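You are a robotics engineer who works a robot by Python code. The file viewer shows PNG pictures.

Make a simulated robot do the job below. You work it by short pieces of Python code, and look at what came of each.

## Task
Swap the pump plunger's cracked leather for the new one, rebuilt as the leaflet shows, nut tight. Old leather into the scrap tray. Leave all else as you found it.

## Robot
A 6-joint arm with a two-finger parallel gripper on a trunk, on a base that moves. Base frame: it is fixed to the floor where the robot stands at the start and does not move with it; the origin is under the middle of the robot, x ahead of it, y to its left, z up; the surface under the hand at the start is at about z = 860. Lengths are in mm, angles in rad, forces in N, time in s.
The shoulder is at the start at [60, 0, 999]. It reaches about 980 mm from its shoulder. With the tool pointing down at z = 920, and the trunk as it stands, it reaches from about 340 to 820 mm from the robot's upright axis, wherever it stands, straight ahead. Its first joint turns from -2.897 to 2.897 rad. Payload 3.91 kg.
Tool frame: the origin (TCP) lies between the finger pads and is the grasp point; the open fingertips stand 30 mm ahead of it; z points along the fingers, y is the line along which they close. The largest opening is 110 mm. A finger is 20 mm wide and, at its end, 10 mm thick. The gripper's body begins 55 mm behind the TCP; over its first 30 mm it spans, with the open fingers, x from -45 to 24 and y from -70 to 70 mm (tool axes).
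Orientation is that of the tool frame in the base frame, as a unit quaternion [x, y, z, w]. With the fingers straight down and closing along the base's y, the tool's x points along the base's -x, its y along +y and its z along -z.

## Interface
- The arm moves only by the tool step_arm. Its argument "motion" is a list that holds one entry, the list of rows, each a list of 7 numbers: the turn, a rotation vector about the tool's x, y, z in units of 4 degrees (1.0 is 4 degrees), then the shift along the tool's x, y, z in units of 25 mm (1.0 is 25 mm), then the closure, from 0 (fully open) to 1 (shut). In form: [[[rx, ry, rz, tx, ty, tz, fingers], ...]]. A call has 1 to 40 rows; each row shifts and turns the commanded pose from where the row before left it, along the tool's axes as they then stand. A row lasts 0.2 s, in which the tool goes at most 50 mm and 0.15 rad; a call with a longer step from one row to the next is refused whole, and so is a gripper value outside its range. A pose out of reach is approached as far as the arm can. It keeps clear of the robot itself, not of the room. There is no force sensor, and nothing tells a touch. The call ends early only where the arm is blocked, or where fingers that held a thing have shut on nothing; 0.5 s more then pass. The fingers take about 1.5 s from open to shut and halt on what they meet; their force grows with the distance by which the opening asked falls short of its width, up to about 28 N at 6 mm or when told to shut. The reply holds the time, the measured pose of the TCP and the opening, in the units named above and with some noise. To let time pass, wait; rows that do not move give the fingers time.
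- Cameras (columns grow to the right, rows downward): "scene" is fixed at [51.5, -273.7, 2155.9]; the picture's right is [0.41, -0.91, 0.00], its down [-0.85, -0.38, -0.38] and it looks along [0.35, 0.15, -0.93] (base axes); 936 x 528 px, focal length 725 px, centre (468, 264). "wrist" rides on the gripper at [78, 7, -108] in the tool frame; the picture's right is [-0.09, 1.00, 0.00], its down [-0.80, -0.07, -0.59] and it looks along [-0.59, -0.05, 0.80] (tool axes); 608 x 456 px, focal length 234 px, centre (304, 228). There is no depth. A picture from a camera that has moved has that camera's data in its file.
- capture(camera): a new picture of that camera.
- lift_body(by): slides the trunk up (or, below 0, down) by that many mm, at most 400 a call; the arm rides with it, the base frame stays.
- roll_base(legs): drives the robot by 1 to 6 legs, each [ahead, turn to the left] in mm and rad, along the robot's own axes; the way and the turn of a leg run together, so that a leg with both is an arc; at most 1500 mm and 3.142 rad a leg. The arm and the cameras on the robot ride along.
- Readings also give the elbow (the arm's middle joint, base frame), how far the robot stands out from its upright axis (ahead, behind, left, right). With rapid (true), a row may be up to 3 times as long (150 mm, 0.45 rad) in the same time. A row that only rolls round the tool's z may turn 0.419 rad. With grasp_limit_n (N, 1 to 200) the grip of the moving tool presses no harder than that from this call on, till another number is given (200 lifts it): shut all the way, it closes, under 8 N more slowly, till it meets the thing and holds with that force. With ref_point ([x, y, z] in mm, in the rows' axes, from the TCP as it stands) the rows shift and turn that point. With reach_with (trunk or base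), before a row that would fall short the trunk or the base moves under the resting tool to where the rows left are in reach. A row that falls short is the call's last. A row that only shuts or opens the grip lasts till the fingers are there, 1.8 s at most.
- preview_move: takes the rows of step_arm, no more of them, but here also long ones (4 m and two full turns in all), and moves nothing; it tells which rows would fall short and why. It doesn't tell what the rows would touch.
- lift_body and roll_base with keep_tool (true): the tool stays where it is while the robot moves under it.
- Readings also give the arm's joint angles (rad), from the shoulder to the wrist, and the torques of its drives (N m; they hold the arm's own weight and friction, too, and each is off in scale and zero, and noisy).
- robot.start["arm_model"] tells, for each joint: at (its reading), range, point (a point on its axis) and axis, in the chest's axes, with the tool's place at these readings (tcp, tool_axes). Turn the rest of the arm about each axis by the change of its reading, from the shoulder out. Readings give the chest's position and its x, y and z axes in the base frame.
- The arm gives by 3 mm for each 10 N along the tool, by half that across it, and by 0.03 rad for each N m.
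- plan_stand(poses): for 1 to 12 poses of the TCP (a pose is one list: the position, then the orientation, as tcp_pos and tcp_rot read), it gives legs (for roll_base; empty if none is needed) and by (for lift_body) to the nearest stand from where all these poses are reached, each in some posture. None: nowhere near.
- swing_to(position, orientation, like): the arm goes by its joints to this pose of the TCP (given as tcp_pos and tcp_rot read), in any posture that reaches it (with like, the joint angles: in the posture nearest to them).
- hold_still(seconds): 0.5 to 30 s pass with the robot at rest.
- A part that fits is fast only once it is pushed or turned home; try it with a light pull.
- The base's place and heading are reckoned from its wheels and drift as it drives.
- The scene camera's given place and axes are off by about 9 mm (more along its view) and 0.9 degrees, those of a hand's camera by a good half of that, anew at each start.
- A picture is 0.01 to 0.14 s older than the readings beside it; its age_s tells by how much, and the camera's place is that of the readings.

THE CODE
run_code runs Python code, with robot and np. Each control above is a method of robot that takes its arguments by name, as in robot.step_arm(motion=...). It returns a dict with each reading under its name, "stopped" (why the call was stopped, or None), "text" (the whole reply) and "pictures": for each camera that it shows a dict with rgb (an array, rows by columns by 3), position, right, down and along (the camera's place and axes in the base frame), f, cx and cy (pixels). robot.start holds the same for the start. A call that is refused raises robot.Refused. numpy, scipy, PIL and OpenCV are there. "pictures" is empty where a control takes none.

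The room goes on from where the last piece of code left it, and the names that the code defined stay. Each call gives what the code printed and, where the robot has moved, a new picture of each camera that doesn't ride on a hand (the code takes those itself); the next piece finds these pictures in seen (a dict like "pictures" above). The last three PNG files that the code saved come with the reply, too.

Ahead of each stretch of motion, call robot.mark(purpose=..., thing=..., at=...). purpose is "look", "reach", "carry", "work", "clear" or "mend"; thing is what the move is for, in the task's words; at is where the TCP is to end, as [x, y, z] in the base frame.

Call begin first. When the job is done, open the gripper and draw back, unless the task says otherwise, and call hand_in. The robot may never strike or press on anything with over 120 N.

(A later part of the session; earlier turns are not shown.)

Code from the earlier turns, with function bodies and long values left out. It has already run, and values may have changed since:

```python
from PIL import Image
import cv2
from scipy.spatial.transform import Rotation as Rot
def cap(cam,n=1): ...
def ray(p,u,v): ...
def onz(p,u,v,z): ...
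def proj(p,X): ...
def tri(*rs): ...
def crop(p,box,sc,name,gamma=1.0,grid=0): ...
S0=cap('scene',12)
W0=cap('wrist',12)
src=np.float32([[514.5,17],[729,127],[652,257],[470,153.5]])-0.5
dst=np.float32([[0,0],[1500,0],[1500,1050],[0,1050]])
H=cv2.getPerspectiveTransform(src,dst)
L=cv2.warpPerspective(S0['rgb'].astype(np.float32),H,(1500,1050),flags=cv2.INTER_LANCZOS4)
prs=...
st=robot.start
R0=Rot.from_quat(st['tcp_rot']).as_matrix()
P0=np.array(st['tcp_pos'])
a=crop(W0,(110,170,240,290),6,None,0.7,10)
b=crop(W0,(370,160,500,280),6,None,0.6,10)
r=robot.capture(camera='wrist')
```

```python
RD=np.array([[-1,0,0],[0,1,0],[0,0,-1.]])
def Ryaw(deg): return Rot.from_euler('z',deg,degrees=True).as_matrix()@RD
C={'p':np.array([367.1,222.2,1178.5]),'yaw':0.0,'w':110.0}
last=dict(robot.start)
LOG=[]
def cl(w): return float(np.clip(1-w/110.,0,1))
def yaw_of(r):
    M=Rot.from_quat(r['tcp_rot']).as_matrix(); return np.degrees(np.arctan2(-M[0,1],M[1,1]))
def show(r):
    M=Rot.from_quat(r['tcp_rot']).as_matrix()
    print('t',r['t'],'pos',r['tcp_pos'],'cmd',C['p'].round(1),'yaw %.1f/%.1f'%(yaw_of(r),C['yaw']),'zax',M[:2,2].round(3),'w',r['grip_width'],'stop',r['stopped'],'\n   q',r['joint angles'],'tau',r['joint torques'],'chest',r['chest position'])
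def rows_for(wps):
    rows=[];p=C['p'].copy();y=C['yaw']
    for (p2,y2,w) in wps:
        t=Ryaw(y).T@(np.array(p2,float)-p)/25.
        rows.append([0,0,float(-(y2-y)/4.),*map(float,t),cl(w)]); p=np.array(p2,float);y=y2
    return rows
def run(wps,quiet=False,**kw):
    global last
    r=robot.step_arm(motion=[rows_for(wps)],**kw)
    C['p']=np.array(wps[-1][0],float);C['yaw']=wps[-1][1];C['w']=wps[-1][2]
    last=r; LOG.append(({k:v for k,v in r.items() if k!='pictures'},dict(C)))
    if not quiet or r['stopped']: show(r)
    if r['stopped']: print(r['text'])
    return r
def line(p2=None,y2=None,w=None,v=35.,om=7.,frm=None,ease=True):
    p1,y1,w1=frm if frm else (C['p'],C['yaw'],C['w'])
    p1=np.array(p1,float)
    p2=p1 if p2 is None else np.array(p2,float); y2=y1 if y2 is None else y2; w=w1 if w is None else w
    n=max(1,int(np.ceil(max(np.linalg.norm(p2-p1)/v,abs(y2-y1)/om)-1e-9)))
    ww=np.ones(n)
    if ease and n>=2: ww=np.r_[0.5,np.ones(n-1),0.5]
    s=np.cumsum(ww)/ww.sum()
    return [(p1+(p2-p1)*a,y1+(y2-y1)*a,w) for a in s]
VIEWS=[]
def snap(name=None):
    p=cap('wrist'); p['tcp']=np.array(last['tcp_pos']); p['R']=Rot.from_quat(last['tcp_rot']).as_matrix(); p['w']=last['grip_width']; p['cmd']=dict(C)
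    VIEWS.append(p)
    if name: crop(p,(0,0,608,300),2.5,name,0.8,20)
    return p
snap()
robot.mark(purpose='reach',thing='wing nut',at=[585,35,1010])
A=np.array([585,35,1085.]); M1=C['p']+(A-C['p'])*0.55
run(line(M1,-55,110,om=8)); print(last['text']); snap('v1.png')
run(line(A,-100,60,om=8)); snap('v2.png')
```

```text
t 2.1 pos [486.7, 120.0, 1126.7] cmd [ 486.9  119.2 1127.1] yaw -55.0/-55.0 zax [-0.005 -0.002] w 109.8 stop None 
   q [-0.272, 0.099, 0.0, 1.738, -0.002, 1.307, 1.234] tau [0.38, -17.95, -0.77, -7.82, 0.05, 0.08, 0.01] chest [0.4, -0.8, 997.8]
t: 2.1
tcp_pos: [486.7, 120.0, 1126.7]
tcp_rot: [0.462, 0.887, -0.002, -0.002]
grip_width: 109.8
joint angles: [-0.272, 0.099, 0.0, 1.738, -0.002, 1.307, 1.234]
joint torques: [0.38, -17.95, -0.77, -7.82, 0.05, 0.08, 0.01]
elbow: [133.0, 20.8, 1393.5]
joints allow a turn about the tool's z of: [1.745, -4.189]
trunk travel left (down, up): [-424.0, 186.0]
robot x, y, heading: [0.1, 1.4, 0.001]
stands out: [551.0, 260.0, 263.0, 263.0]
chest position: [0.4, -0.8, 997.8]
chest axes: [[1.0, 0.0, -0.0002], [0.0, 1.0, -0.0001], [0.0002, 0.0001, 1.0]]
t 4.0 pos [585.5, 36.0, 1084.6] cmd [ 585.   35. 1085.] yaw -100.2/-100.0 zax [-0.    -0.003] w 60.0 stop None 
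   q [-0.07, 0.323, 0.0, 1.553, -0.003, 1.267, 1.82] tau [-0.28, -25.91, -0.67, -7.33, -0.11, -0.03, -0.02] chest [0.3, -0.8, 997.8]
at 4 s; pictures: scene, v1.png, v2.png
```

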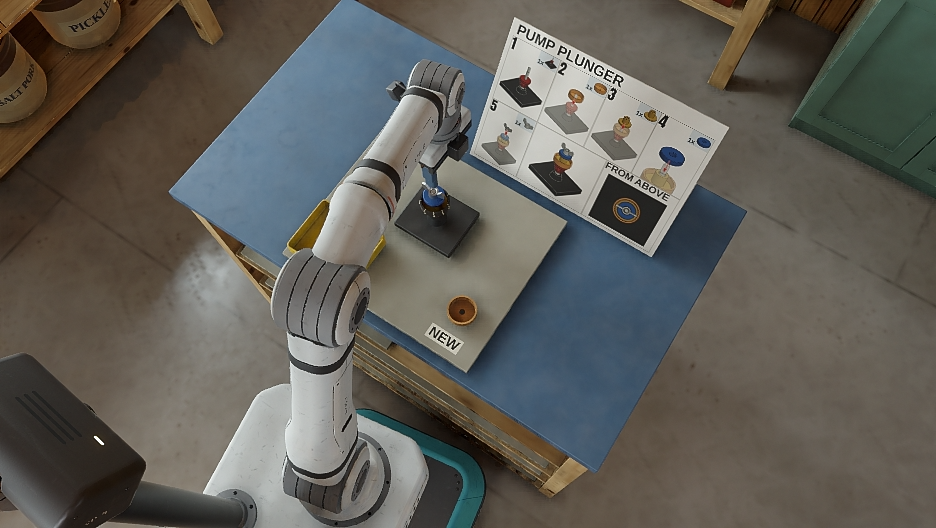

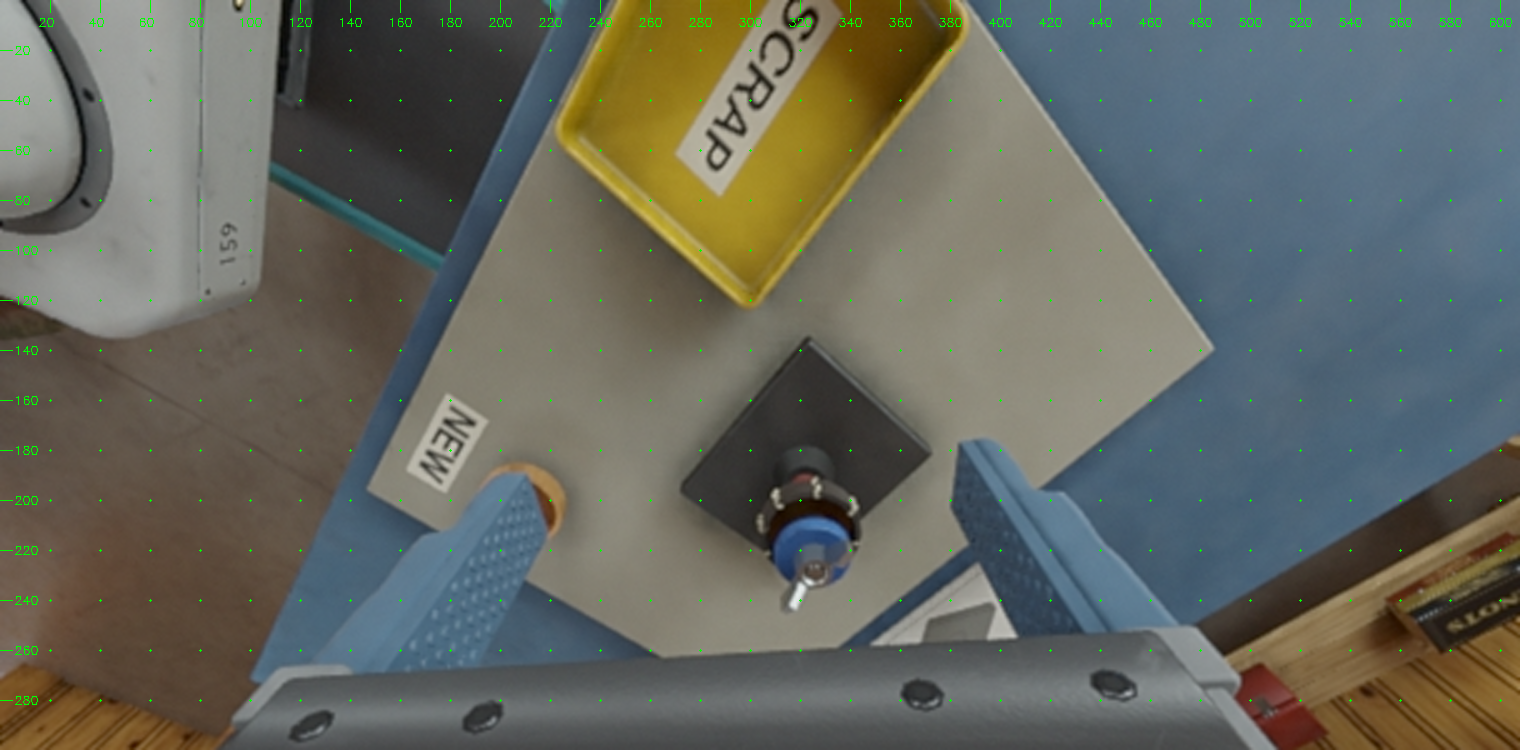

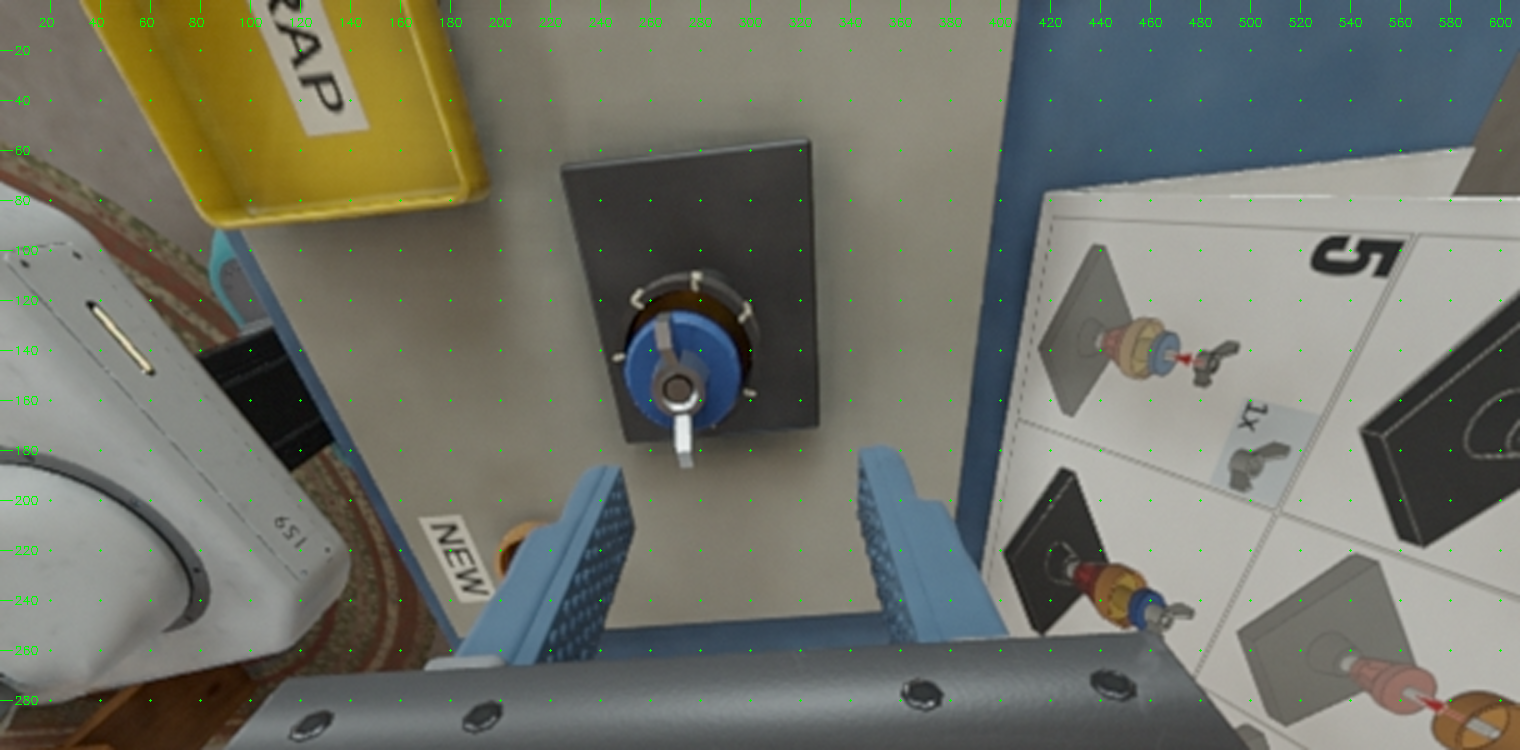

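```python
obs={
0:{'pNL':(258,205.5),'pFL':(258.7,247),'mNR':(77.8,95.3),'mNL':(348,121.5),'N1':(104,108.8),'N2':(149,113),'N3':(153.5,131.4),'N4':(111.3,127.8),'S1':(268.6,149.3),'S2':(268.8,165.3),'hole':(140,156.4)},
1:{'pNL':(323.5,137.5),'pFL':(372.5,181.5),'pNR':(272.3,196.5),'mNR':(146.8,195.5),'mFL':(485.5,139),'N1':(162.3,187),'N2':(178.5,157.5),'N3':(195.5,168.5),'N4':(178.3,197.2),'S1':(270,62),'S2':(288,78.5),'rod':(326,228.5)},
2:{'pNL':(224.5,66.5),'pFL':(323.7,56.2),'pNR':(250.3,177),'pFR':(327.5,170.3),'N2':(167.3,207.5),'N3':(184.7,206),'N4':(195.8,240.3),'N1':(183,241),'S1':(122,54.3),'S2':(147.8,51.5),'rod':(271,155.3)},
'S':{'pNL':(394.3,223),'pFL':(425.5,181),'pNR':(448.5,255.5),'pFR':(479.5,212.5),'mNR':(467,372.5),'mNL':(282.3,252.7),'mFL':(390,120),'mFR':(567.3,221.5),'hole':(462,311.9),'rod':(432.8,191.8),'N1':(457,354.7),'N2':(424.2,334.3),'N3':(432.5,322.6),'N4':(464.6,342.6),'S1':(353,263),'S2':(360.8,252.5)}}
def patches(items,name,h=10,sc=12,cols=6,gamma=0.7):
    out=[]
    for p,lab,(u,v) in items:
        M=np.float32([[1/sc,0,u-h-0.5+0.5/sc],[0,1/sc,v-h-0.5+0.5/sc]])
        a=((np.clip(p['rgb'],0,255)/255)**gamma*255).astype(np.float32)
        c=cv2.warpAffine(a,M,(2*h*sc,2*h*sc),flags=cv2.INTER_CUBIC|cv2.WARP_INVERSE_MAP)
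        c=np.clip(c,0,255).astype(np.uint8).copy()
        cv2.drawMarker(c,(h*sc,h*sc),(255,0,0),cv2.MARKER_CROSS,sc*2,1); cv2.putText(c,lab,(3,14),0,0.5,(0,255,0),1); c[-1]=0;c[:,-1]=0
        out.append(c)
    while len(out)%cols: out.append(out[0]*0)
    Image.fromarray(np.vstack([np.hstack(out[i:i+cols]) for i in range(0,len(out),cols)])).save(name)
def pic(k): return S0 if k=='S' else VIEWS[k]
fing={0:{(10,-1):(210.5,189.3),(-10,-1):(220,213.5),(10,1):(383.5,177),(-10,1):(380.5,203)},
      2:{(10,-1):(248.7,186.5),(-10,-1):(254,211.3),(10,1):(343.3,179.8),(-10,1):(343.7,205.5)}}
patches([(pic(k),f'{k} {n}',uv) for k in (0,1) for n,uv in obs[k].items()],'a.png')
patches([(pic(k),f'{k} {n}',uv) for k in (2,) for n,uv in obs[k].items()]+[(pic(k),f'{k} {n}',uv) for k in fing for n,uv in fing[k].items()],'b.png')
patches([(pic(k),f'{k} {n}',uv) for k in ('S',) for n,uv in obs[k].items()],'c.png')
```

```text
at 4 s; pictures: a.png, b.png, c.png
```

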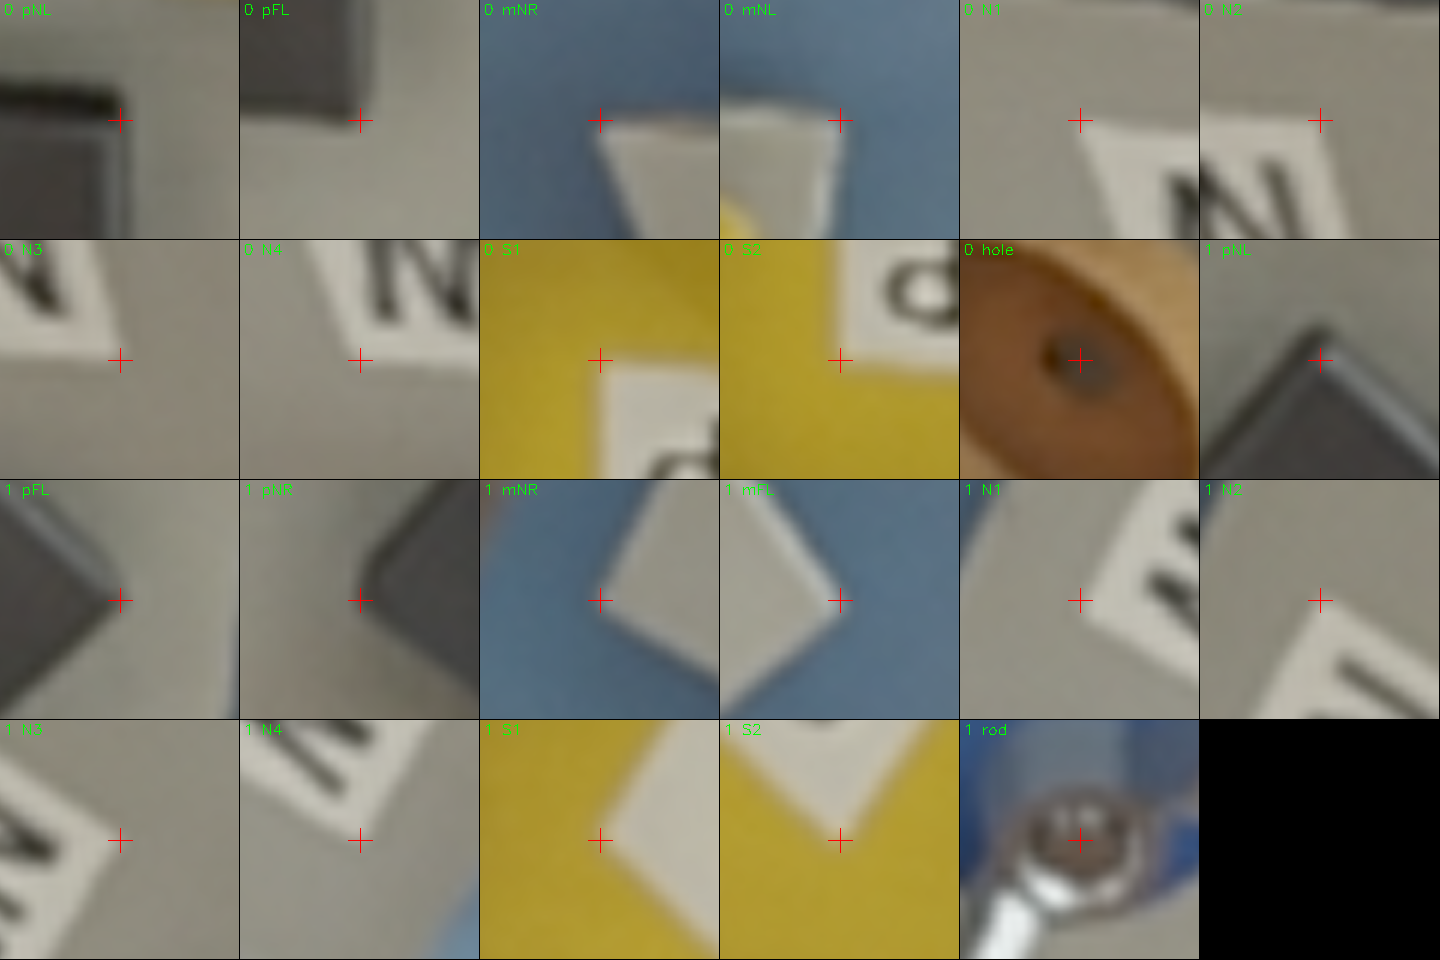

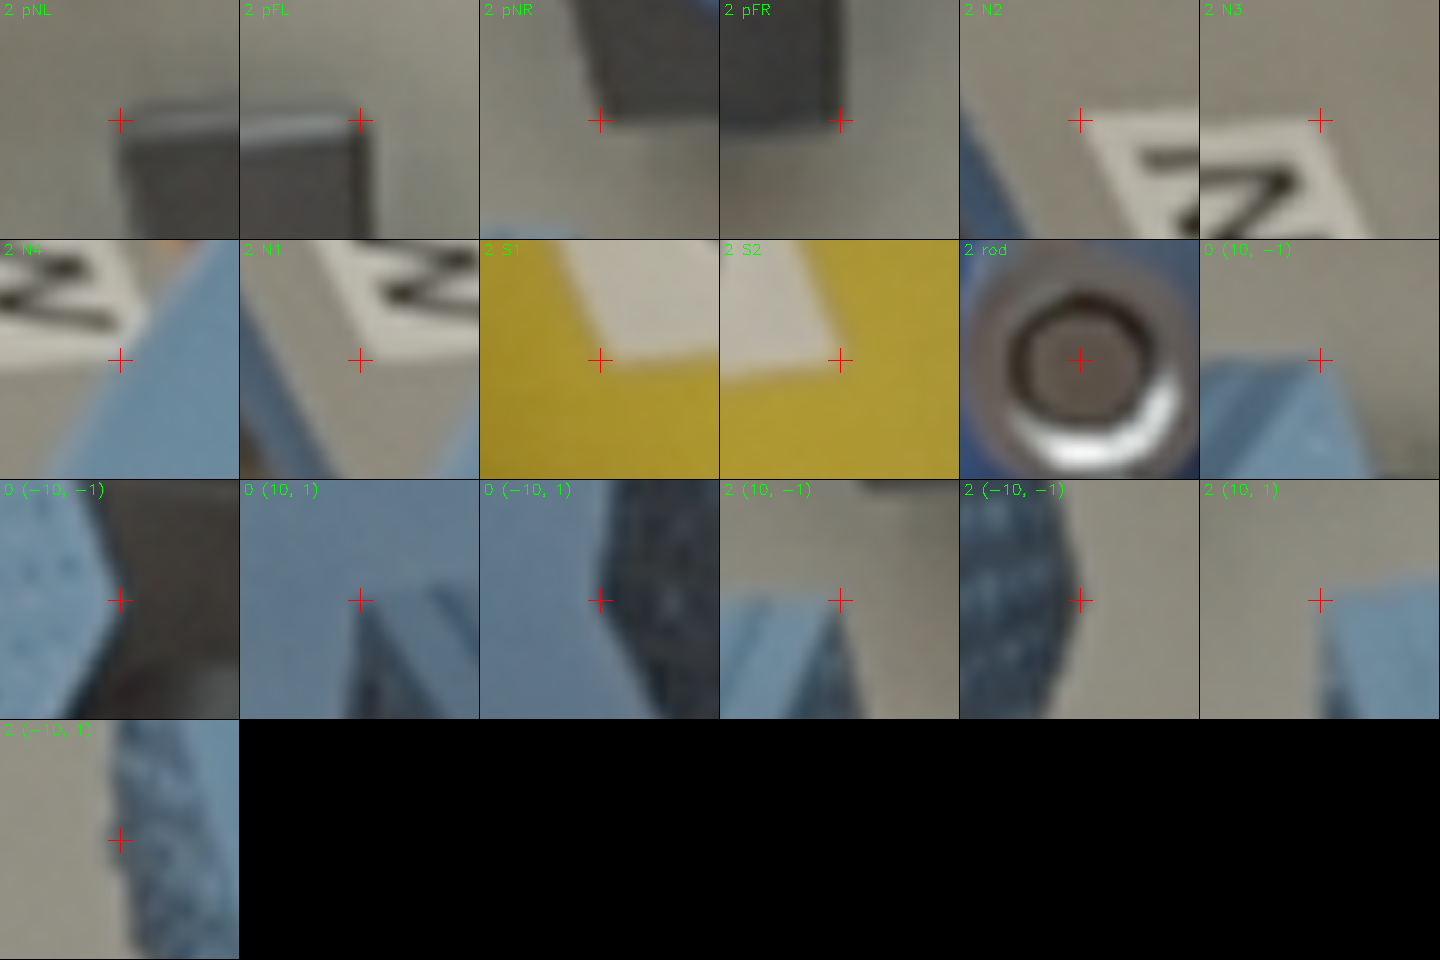

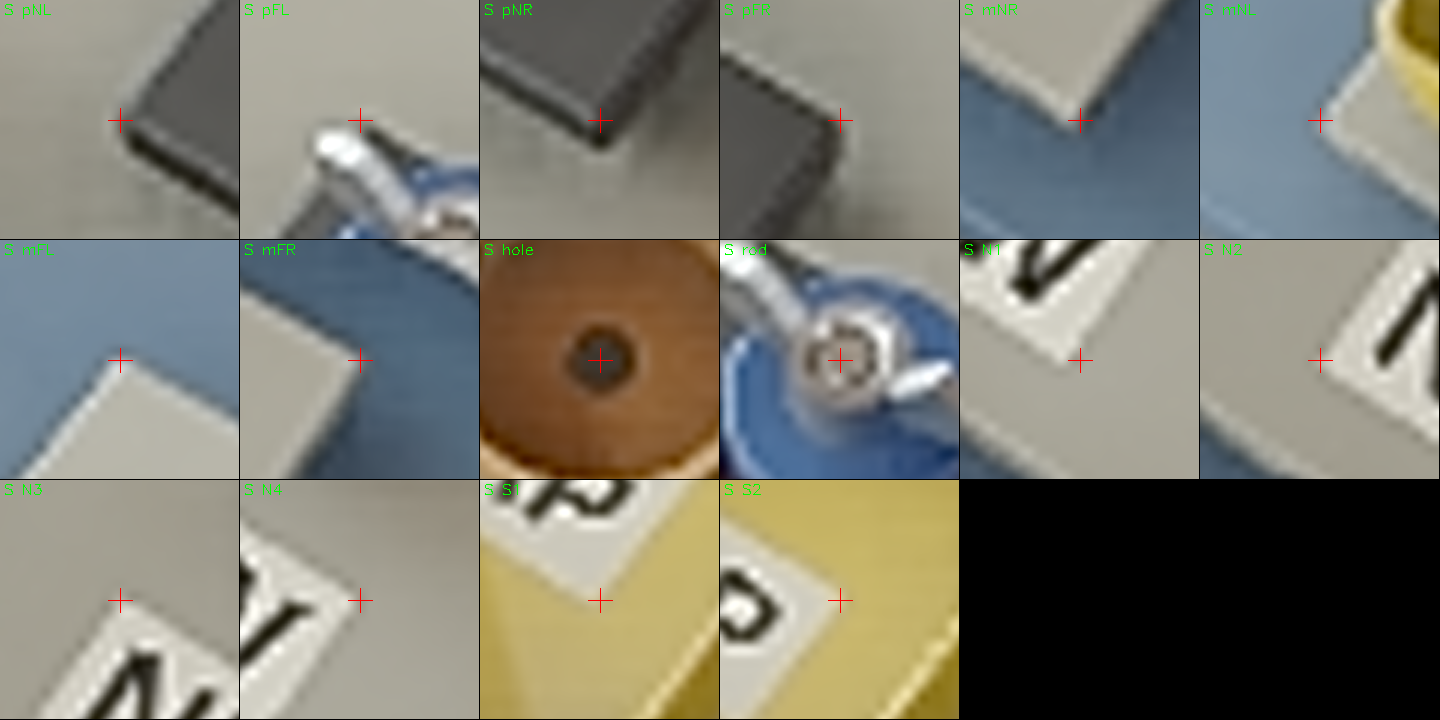

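```python
from scipy.optimize import least_squares
obs['S'].update({'mNR':(466.3,373),'N1':(456,355.2),'S1':(352.5,263.2)}); obs['S'].pop('pFL')
obs[2].update({'N2':(167.4,207.1),'N3':(184.5,205.7),'N1':(183.9,241.2),'S1':(122.3,54.7),'S2':(147.8,52.1),'pFR':(327.6,171),'pNR':(250.6,177.3)}); obs[2].pop('N4')
fing[2][(-10,1)]=(343.2,205.5)
def camR(p):
    M=np.stack([p['right'],p['down'],p['along']],1); U,_,Vt=np.linalg.svd(M); return U@Vt
for v in VIEWS: print((v['R'].T@(v['position']-v['tcp'])).round(2), Rot.from_matrix(v['R'].T@camR(v)).as_rotvec().round(4))
Rn=Rot.from_matrix([v['R'].T@camR(v) for v in VIEWS]).mean().as_matrix()
tn=np.mean([ (camR(v)@Rn.T).T@(v['position']-v['tcp']) for v in VIEWS],0)
def toolpose(v):
    R=camR(v)@Rn.T; return v['position']-R@tn,R
def rv(x): return Rot.from_rotvec(x).as_matrix()
def mk(p,o,R,f=None):
    q=dict(p); q['position']=o; q['right'],q['down'],q['along']=R[:,0],R[:,1],R[:,2]
    if f: q['f']=f
    return q
CAL=np.zeros(14)
def wcam(v,cal=None,d=np.zeros(6)):
    cal=CAL if cal is None else cal
    P,R=toolpose(v); P=P+d[:3]; R=rv(d[3:])@R
    return mk(v,P+R@(tn+cal[:3]),R@rv(cal[3:6])@Rn,v['f']*(1+cal[12]))
def tcam(v,cal=None):
    cal=CAL if cal is None else cal
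    return mk(v,tn+cal[:3],rv(cal[3:6])@Rn,v['f']*(1+cal[12]))
def scam(p,cal=None):
    cal=CAL if cal is None else cal
    return mk(p,p['position']+cal[6:9],rv(cal[9:12])@camR(p))
def BA(usef=1.0,fs=1e-4,verbose=True,sp=0.3,sr=0.002):
    names=sorted({n for k in obs for n in obs[k] if sum(n in obs[j] for j in obs)>=2})
    vs=[k for k in obs if k!='S']
    X0=np.array([tri(*[ray(scam(S0) if k=='S' else wcam(pic(k)),*obs[k][n]) for k in obs if n in obs[k]])[0] for n in names])
    flat=[i for i,n in enumerate(names) if n[0] in 'mN']
    def res(x,det=False):
        cal=x[:14]; D=x[14:14+6*len(vs)].reshape(-1,6); X=x[14+6*len(vs):].reshape(-1,3)
        r=[cal[:3]/5,cal[3:6]/0.01,cal[6:9]/10,cal[9:12]/0.016,[cal[12]/fs,cal[13]/1.0],(D[:,:3]/sp).ravel(),(D[:,3:]/sr).ravel()]
        for k in obs:
            c=scam(S0,cal) if k=='S' else wcam(VIEWS[k],cal,D[vs.index(k)])
            ns=[n for n in obs[k] if n in names]
            e=proj(c,X[[names.index(n) for n in ns]])-np.array([obs[k][n] for n in ns])
            sg=np.array([0.7 if n[0]=='p' or n=='hole' else 0.35 for n in ns])[:,None]
            r.append((e/sg).ravel())
            if det: print(k,{n:tuple(map(float,a.round(1))) for n,a in zip(ns,e)})
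        for k in fing:
            c=tcam(VIEWS[k],cal)
            e=np.array([proj(c,[x_+np.sign(x_)*cal[13],s*VIEWS[k]['w']/2,30])-uv for (x_,s),uv in fing[k].items()])
            r.append(e.ravel()/0.5*usef)
            if det: print('f',k,e.round(1).tolist())
        r.append((X[flat,2]-X[flat,2].mean())/0.4)
        return np.concatenate(r)
    s=least_squares(res,np.r_[CAL,np.zeros(6*len(vs)),X0.ravel()],x_scale='jac')
    sd=np.sqrt(np.diag(np.linalg.inv(s.jac.T@s.jac)))
    X=s.x[14+6*len(vs):].reshape(-1,3); SX=sd[14+6*len(vs):].reshape(-1,3)
    print('cost',s.cost,'cal',s.x[:14].round(4),'sd',sd[:14].round(4))
    if verbose: res(s.x,True)
    for n,a,b in zip(names,X,SX):
        if verbose or n in('rod','N1'): print(n,a.round(1),b.round(1))
    return s.x[:14],dict(zip(names,X)),dict(zip(vs,s.x[14:14+6*len(vs)].reshape(-1,6)))
np.set_printoptions(suppress=True,linewidth=200)
BA(0,verbose=False); BA(1,0.02,verbose=False)
CAL,PTS,DV=BA(1)
```

```text
[  76.71    5.75 -108.  ] [-0.4834 -0.5264  1.5964]
[  75.46    6.43 -107.21] [-0.4853 -0.5246  1.597 ]
[  75.19    7.34 -108.41] [-0.4818 -0.5282  1.5973]
cost 20.451781521534702 cal [-3.2003  2.6412 -0.4269  0.0034  0.0048 -0.004  -3.2564  2.2329 -1.8149  0.014   0.0178 -0.0058  0.     -0.    ] sd [1.8411 1.8996 4.6767 0.0037 0.0039 0.0065 6.9082 6.1444 6.9404 0.0046 0.0049 0.0065 0.0001 1.    ]
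N1 [332.7 -94.4 873.6] [1.1 1.1 5.8]
rod [562.9  47.6 998.6] [1.3 1.3 5.2]
cost 24.92447598304383 cal [-1.903   5.357   1.3967  0.0083  0.0043 -0.0045  2.1902  0.8385 -0.4794  0.0138  0.022  -0.0044  0.0064 -0.6525] sd [0.6628 0.5566 0.946  0.0029 0.0034 0.0024 6.564  5.9131 5.2714 0.0045 0.0046 0.0028 0.0062 0.1306]
N1 [333.3 -95.2 870.2] [0.9 1.  2.2]
rod [564.5  47.6 994.5] [0.4 0.5 1.1]
cost 25.456034147869048 cal [-2.3486  5.1702  2.254   0.0078  0.0033 -0.0051  0.4585 -0.221   0.8009  0.0144  0.0211 -0.0041  0.     -0.6563] sd [0.499  0.5232 0.4395 0.0029 0.0033 0.0023 6.3591 5.8224 5.1288 0.0045 0.0045 0.0028 0.0001 0.1305]
0 {'pNL': (-0.3, 0.2), 'pFL': (0.2, -0.3), 'mNR': (-0.1, 0.1), 'mNL': (-0.1, 0.1), 'N1': (0.0, -0.2), 'N2': (-0.1, 0.3), 'N3': (0.4, -0.0), 'N4': (-0.1, -0.2), 'S1': (0.0, 0.3), 'S2': (0.0, -0.6), 'hole': (0.0, 0.2)}
1 {'pNL': (0.4, -1.0), 'pFL': (0.4, 0.2), 'pNR': (-0.2, 0.2), 'mNR': (-0.3, -0.0), 'mFL': (0.1, 0.2), 'N1': (-0.1, 0.6), 'N2': (0.3, -0.3), 'N3': (-0.0, -0.2), 'N4': (0.2, 0.1), 'S1': (-0.1, -0.2), 'S2': (-0.2, 0.3), 'rod': (-0.2, 0.1)}
2 {'pNL': (0.0, 0.6), 'pFL': (-0.1, 0.1), 'pNR': (-0.0, -0.3), 'pFR': (-0.1, -0.0), 'N2': (0.0, 0.2), 'N3': (-0.1, 0.4), 'N1': (0.3, -0.4), 'S1': (0.1, 0.0), 'S2': (-0.1, -0.4), 'rod': (-0.0, -0.2)}
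S {'pNL': (0.1, -0.4), 'pNR': (0.1, -0.0), 'pFR': (0.1, -0.1), 'mNR': (-0.1, -0.4), 'mNL': (-0.2, 0.1), 'mFL': (-0.2, 0.1), 'hole': (-0.1, 0.2), 'rod': (0.1, -0.1), 'N1': (-0.4, 0.2), 'N2': (-0.0, 0.5), 'N3': (0.4, -0.0), 'N4': (-0.1, -0.0), 'S1': (-0.1, 0.1), 'S2': (0.5, -0.3)}
f 0 [[0.3, 0.1], [-0.6, 0.3], [0.2, -0.3], [-0.1, -0.1]]
f 2 [[0.1, 0.2], [0.8, 0.1], [-0.0, -0.1], [-0.4, -0.1]]
N1 [333.  -95.2 870.6] [0.9 1.  2.1]
N2 [345.5 -26.3 870.6] [0.8 0.8 2.1]
N3 [373.2 -31.4 870.5] [0.8 0.7 2.1]
N4 [ 361.5 -100.4  870.4] [0.9 1.  2.1]
S1 [417.9 158.  876. ] [0.7 0.7 1.7]
S2 [445.5 153.3 874.6] [0.7 0.7 1.7]
hole [411.6 -73.1 875.1] [1.2 1.4 3. ]
mFL [735.1 234.2 870.4] [2.  1.5 2.1]
mNL [385.1 295.  870.4] [0.9 1.2 2.1]
mNR [ 311.8 -125.8  870.1] [1.  1.1 2.1]
pFL [628.  100.2 886.4] [1.1 0.9 3. ]
pFR [606.5 -24.6 887.5] [1.1 1.2 2.8]
pNL [522.9 118.7 885.1] [0.8 0.7 2.1]
pNR [501.   -6.2 886.7] [0.9 1.  2.4]
rod [564.6  47.7 994.8] [0.4 0.5 1.1]
at 4 s; pictures: none, as the robot has not moved
```

```python
def circ(c,z,r,n=48):
    a=np.linspace(0,2*np.pi,n,endpoint=False); return np.stack([c[0]+r*np.cos(a),c[1]+r*np.sin(a),np.full(n,float(z))],1)
def over(cam,center,h,sc,sets=(),gamma=0.6,grid=10):
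    u,v=proj(cam,center) if len(center)==3 else center
    Hh,Ww=cam['rgb'].shape[:2]
    x0=int(np.clip(u-h,0,Ww-2*h));y0=int(np.clip(v-h,0,Hh-2*h))
    c=crop(cam,(x0,y0,x0+2*h,y0+2*h),sc,None,gamma,grid)
    cols=[(255,0,0),(255,255,0),(0,255,255),(255,0,255),(255,128,0),(255,255,255)]
    for i,S in enumerate(sets):
        for a,b in proj(cam,np.atleast_2d(S)): cv2.circle(c,(int((a-x0)*sc),int((b-y0)*sc)),1 if len(np.atleast_2d(S))>8 else 3,cols[i%6],-1)
    return c
def save(name,*ims):
    h=max(i.shape[0] for i in ims); Image.fromarray(np.hstack([np.pad(i,((0,h-i.shape[0]),(0,0),(0,0))) for i in ims])).save(name)
ROD=PTS['rod'][:2].copy()
c1,c2,c0=wcam(VIEWS[1],d=DV[1]),wcam(VIEWS[2],d=DV[2]),wcam(VIEWS[0],d=DV[0])
ax=np.array([[*ROD,z] for z in (940,950,960,970,980,990,1000)])
save('a.png',over(c2,[*ROD,975],45,9,[ax]),over(c1,[*ROD,965],36,11,[ax]))
save('b.png',over(c0,[*ROD,955],30,13,[ax]),over(scam(S0),[*ROD,965],25,16,[ax]))
save('c.png',crop(VIEWS[2],(400,80,608,330),6,None,1,0))
```

```text
at 4 s; pictures: a.png, b.png, c.png
```

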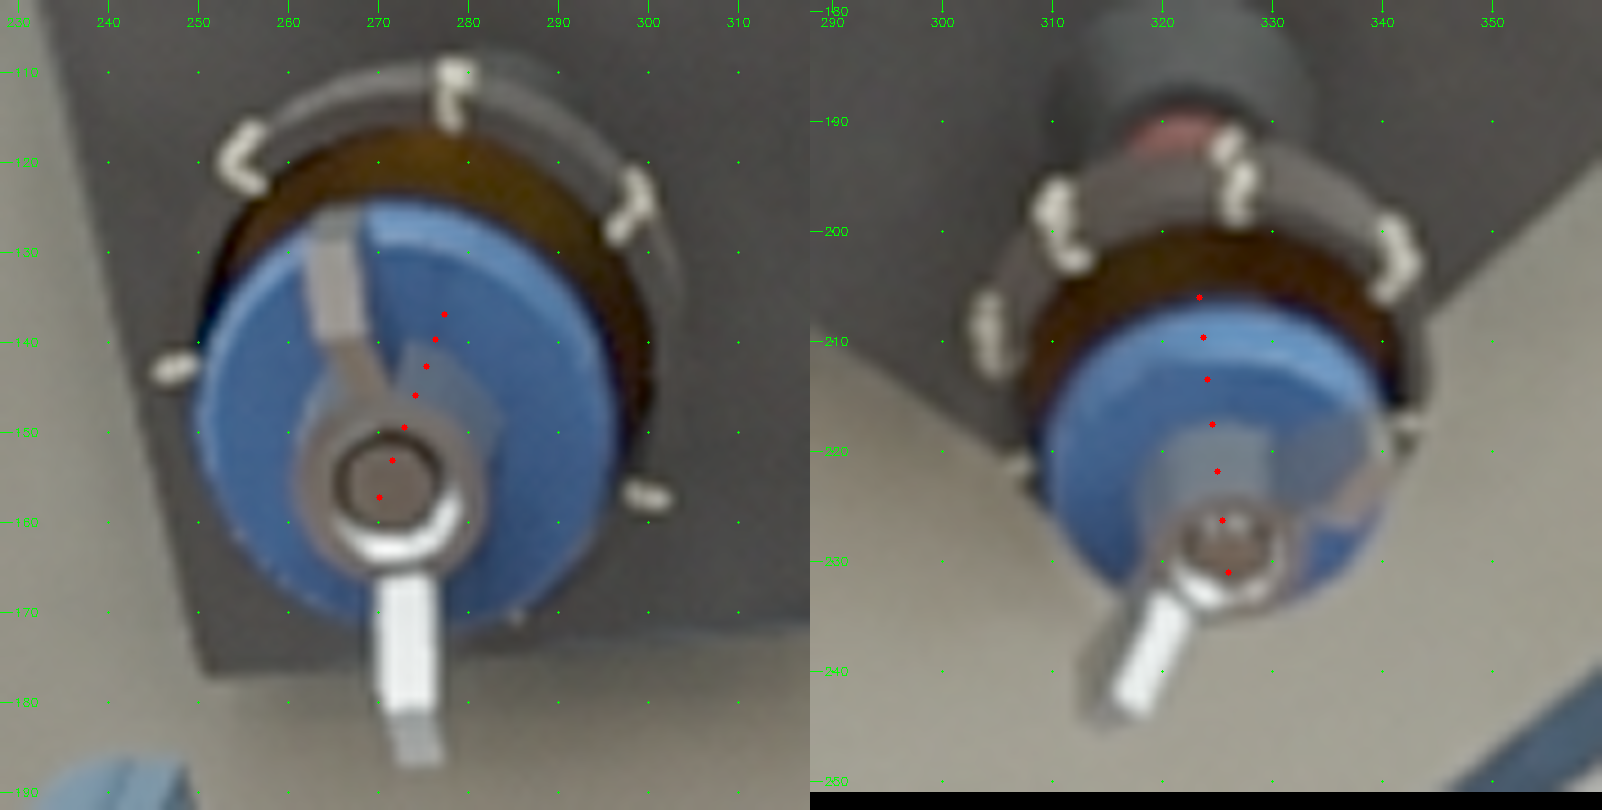

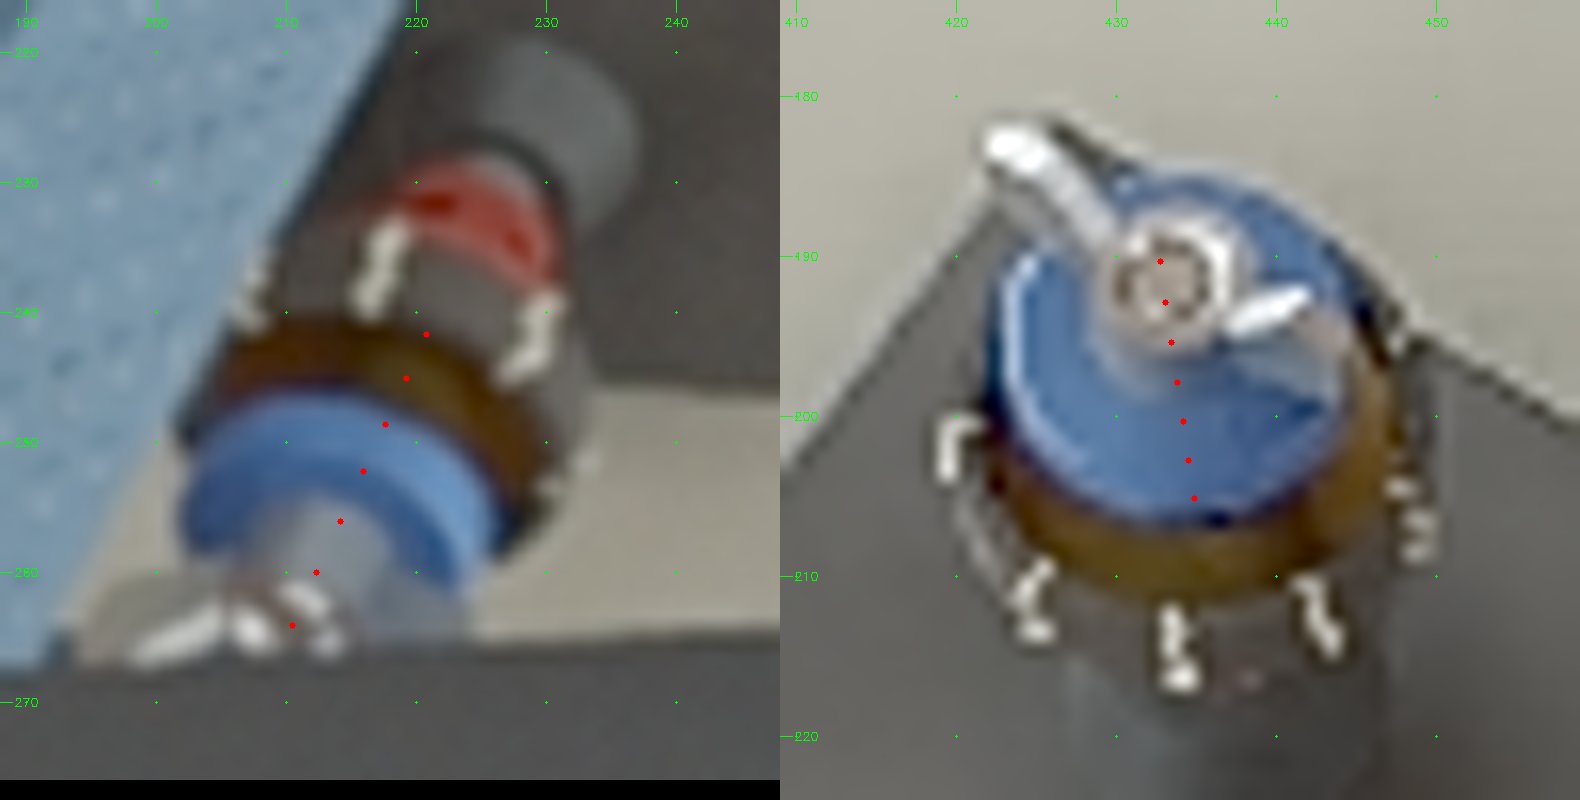

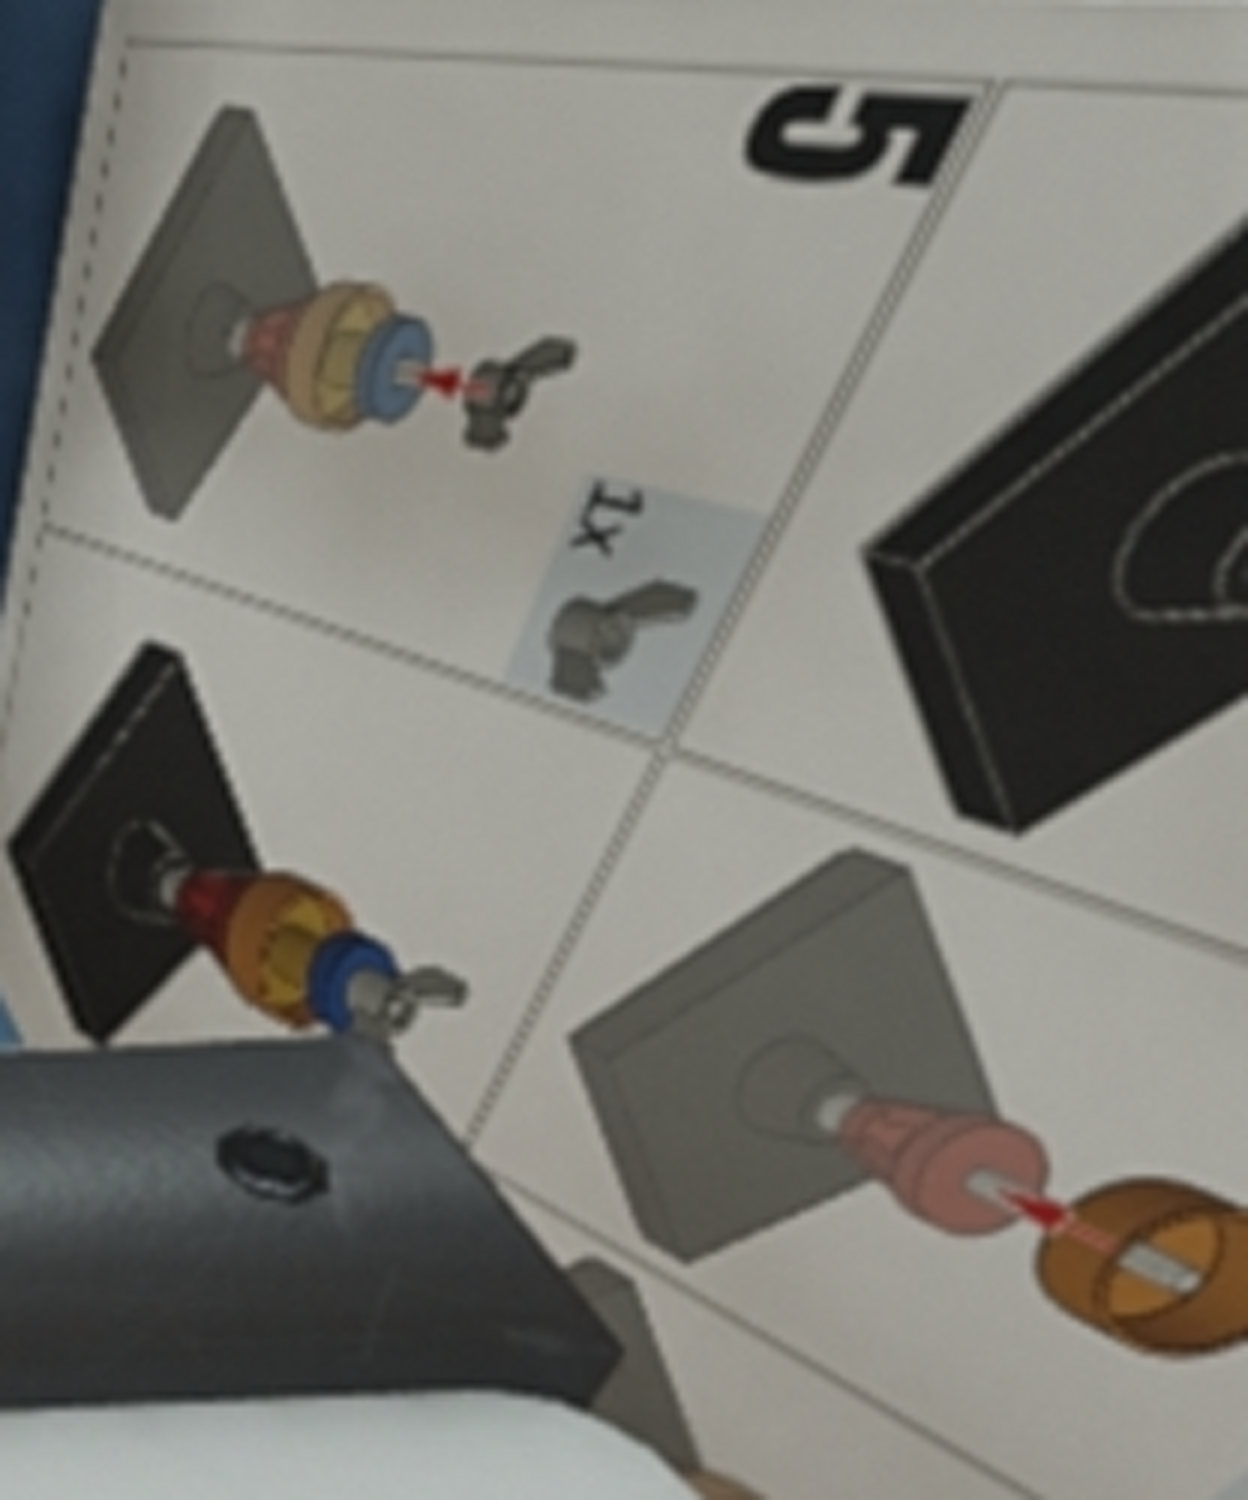

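```python
def fitcirc(data,c0,z0,r0,fixc=False,fixz=False,fixr=False):
    # data: list of (cam,[pixels])
    def res(x):
        r=[]
        for cam,px in data:
            P=proj(cam,circ(x[:2],x[2],x[3],720)); cen=P.mean(0)
            for q in np.array(px,float):
                i=np.argmin(((P-q)**2).sum(1)); t=P[(i+1)%720]-P[i-1]; n=np.array([t[1],-t[0]]);n/=np.linalg.norm(n)
                r.append((q-P[i])@n)
        return np.r_[r,(x[:2]-c0)*(100 if fixc else 1e-3),(x[2]-z0)*(100 if fixz else 1e-3),(x[3]-r0)*(100 if fixr else 1e-3)]
    s=least_squares(res,np.r_[c0,z0,r0]); print('circle',s.x.round(2),'rms',np.sqrt(np.mean(s.fun[:-4]**2)).round(2)); return s.x
fitcirc([(c2,[(272,128.5),(284,131.5),(293,140),(296.3,152),(291,165),(280,171.5),(265,170.3),(256,163),(250.6,150),(256,135)]),(c1,[(326,211),(335,213.5),(315,215),(310,223),(313,230),(328,235),(337,230)])],ROD,981,20)
for z in (1000,1005,1010):
    a=onz(c2,265,126,z);b=onz(c2,274.7,185,z); print(z,a.round(1),b.round(1),((a+b)/2).round(1),np.linalg.norm(a-b),np.degrees(np.arctan2(*(a-b)[[1,0]])))
sets=[circ(ROD,981,20),circ(ROD,973,20),circ(ROD,995,9,24),circ(ROD,960,28),circ(ROD,943,28)]
save('a.png',over(c2,[*ROD,975],45,9,sets),over(c1,[*ROD,965],36,11,sets))
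save('b.png',over(c0,[*ROD,955],30,13,sets),over(scam(S0),[*ROD,965],25,16,sets))
```

```text
circle [565.06  46.72 982.81  19.75] rms 0.4
1000 [ 569.    71.7 1000. ] [ 559.8   22.9 1000. ] [ 564.4   47.3 1000. ] 49.695959534641744 79.30464047870434
1005 [ 570.1   72.6 1005. ] [ 561.1   25.1 1005. ] [ 565.6   48.9 1005. ] 48.3922427435231 79.30464047870433
1010 [ 571.2   73.5 1010. ] [ 562.5   27.3 1010. ] [ 566.8   50.4 1010. ] 47.08852595240444 79.3046404787043
at 4 s; pictures: a.png, b.png
```

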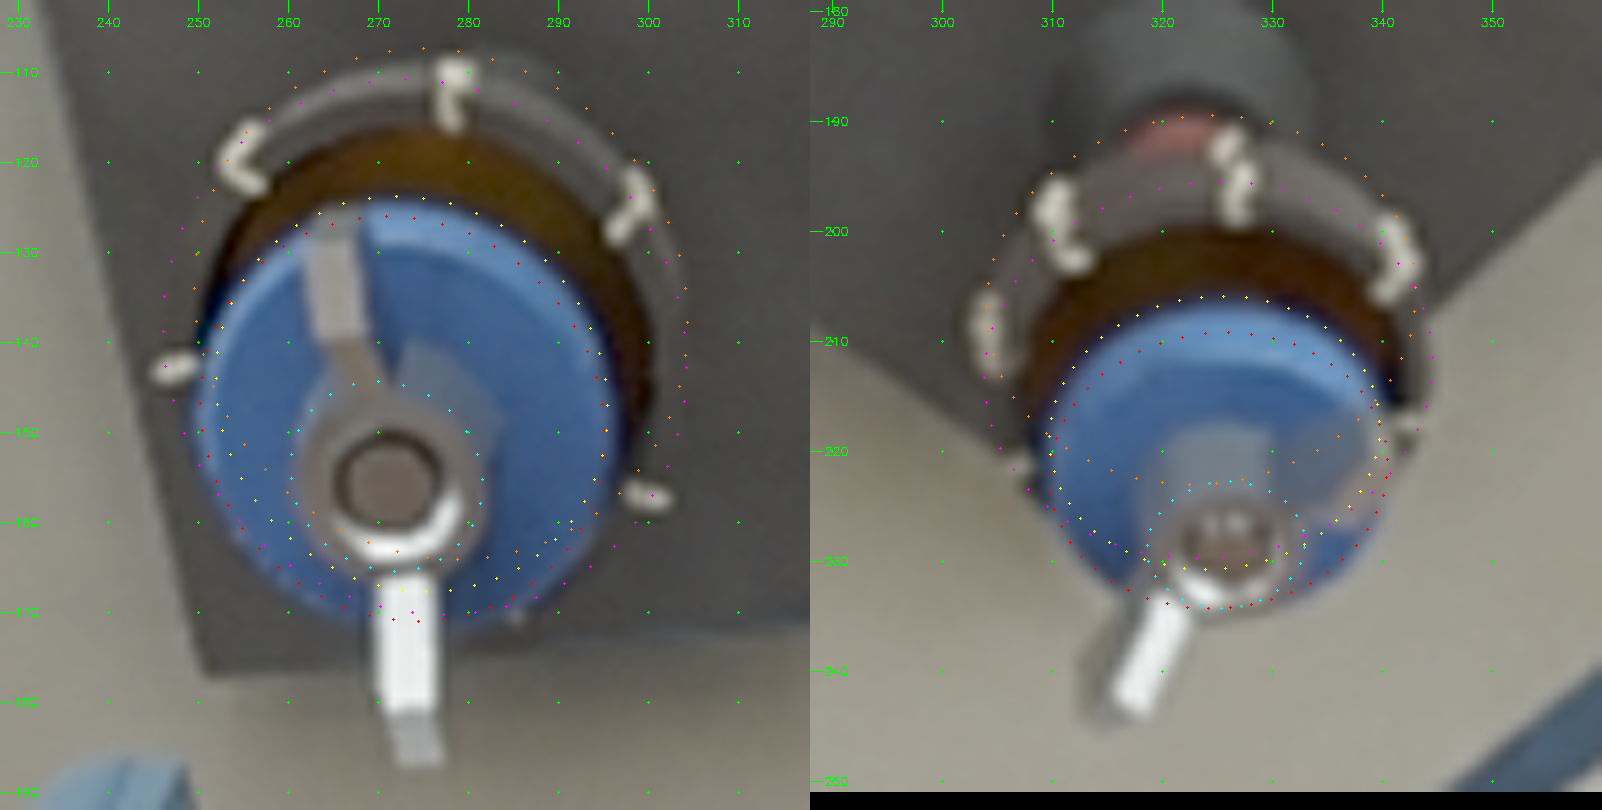

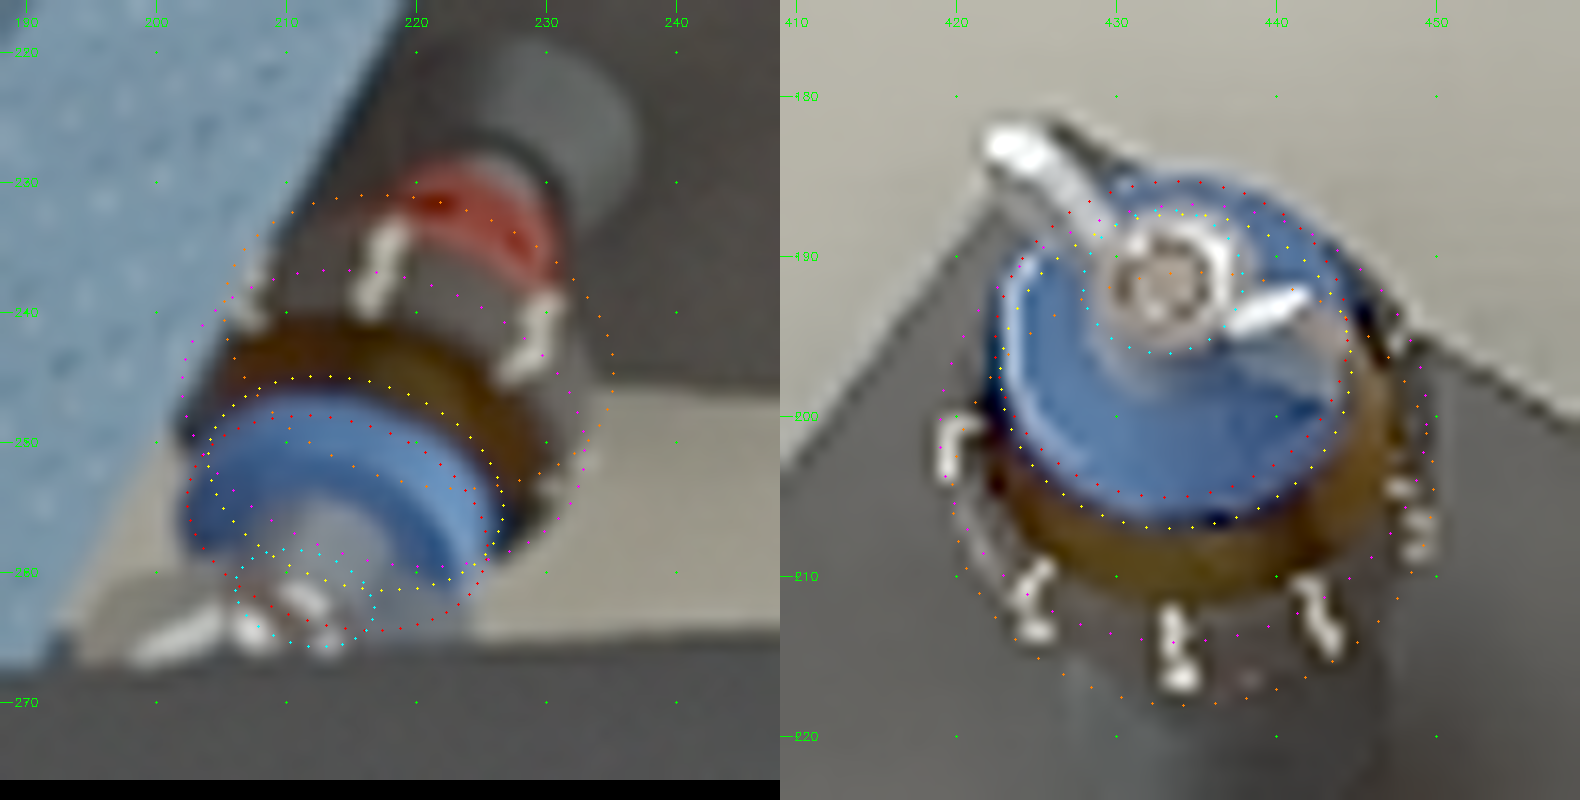

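```python
robot.mark(purpose='reach',thing='wing nut',at=[564.6,47.3,1017])
run(line([564.6,47.3,1040],-100.5,36,v=20)); v=snap('v3.png')
c3=wcam(v)
sets=[circ(ROD,984,20),circ(ROD,976,20),circ(ROD,995,4.7,24),circ(ROD,984,9,24)]
save('a.png',over(c3,[*ROD,985],50,10,sets))
print(toolpose(v)[0])
```

```text
t 5.2 pos [564.4, 47.4, 1040.1] cmd [ 564.6   47.3 1040. ] yaw -100.2/-100.5 zax [-0.    -0.003] w 36.0 stop None 
   q [-0.094, 0.307, 0.0, 1.705, -0.005, 1.131, 1.845] tau [-0.18, -24.94, -0.65, -7.41, 0.01, 0.19, 0.0] chest [0.3, -0.8, 997.8]
[ 565.66611823   48.48550997 1039.37367897]
at 5 s; pictures: scene, v3.png, a.png
```

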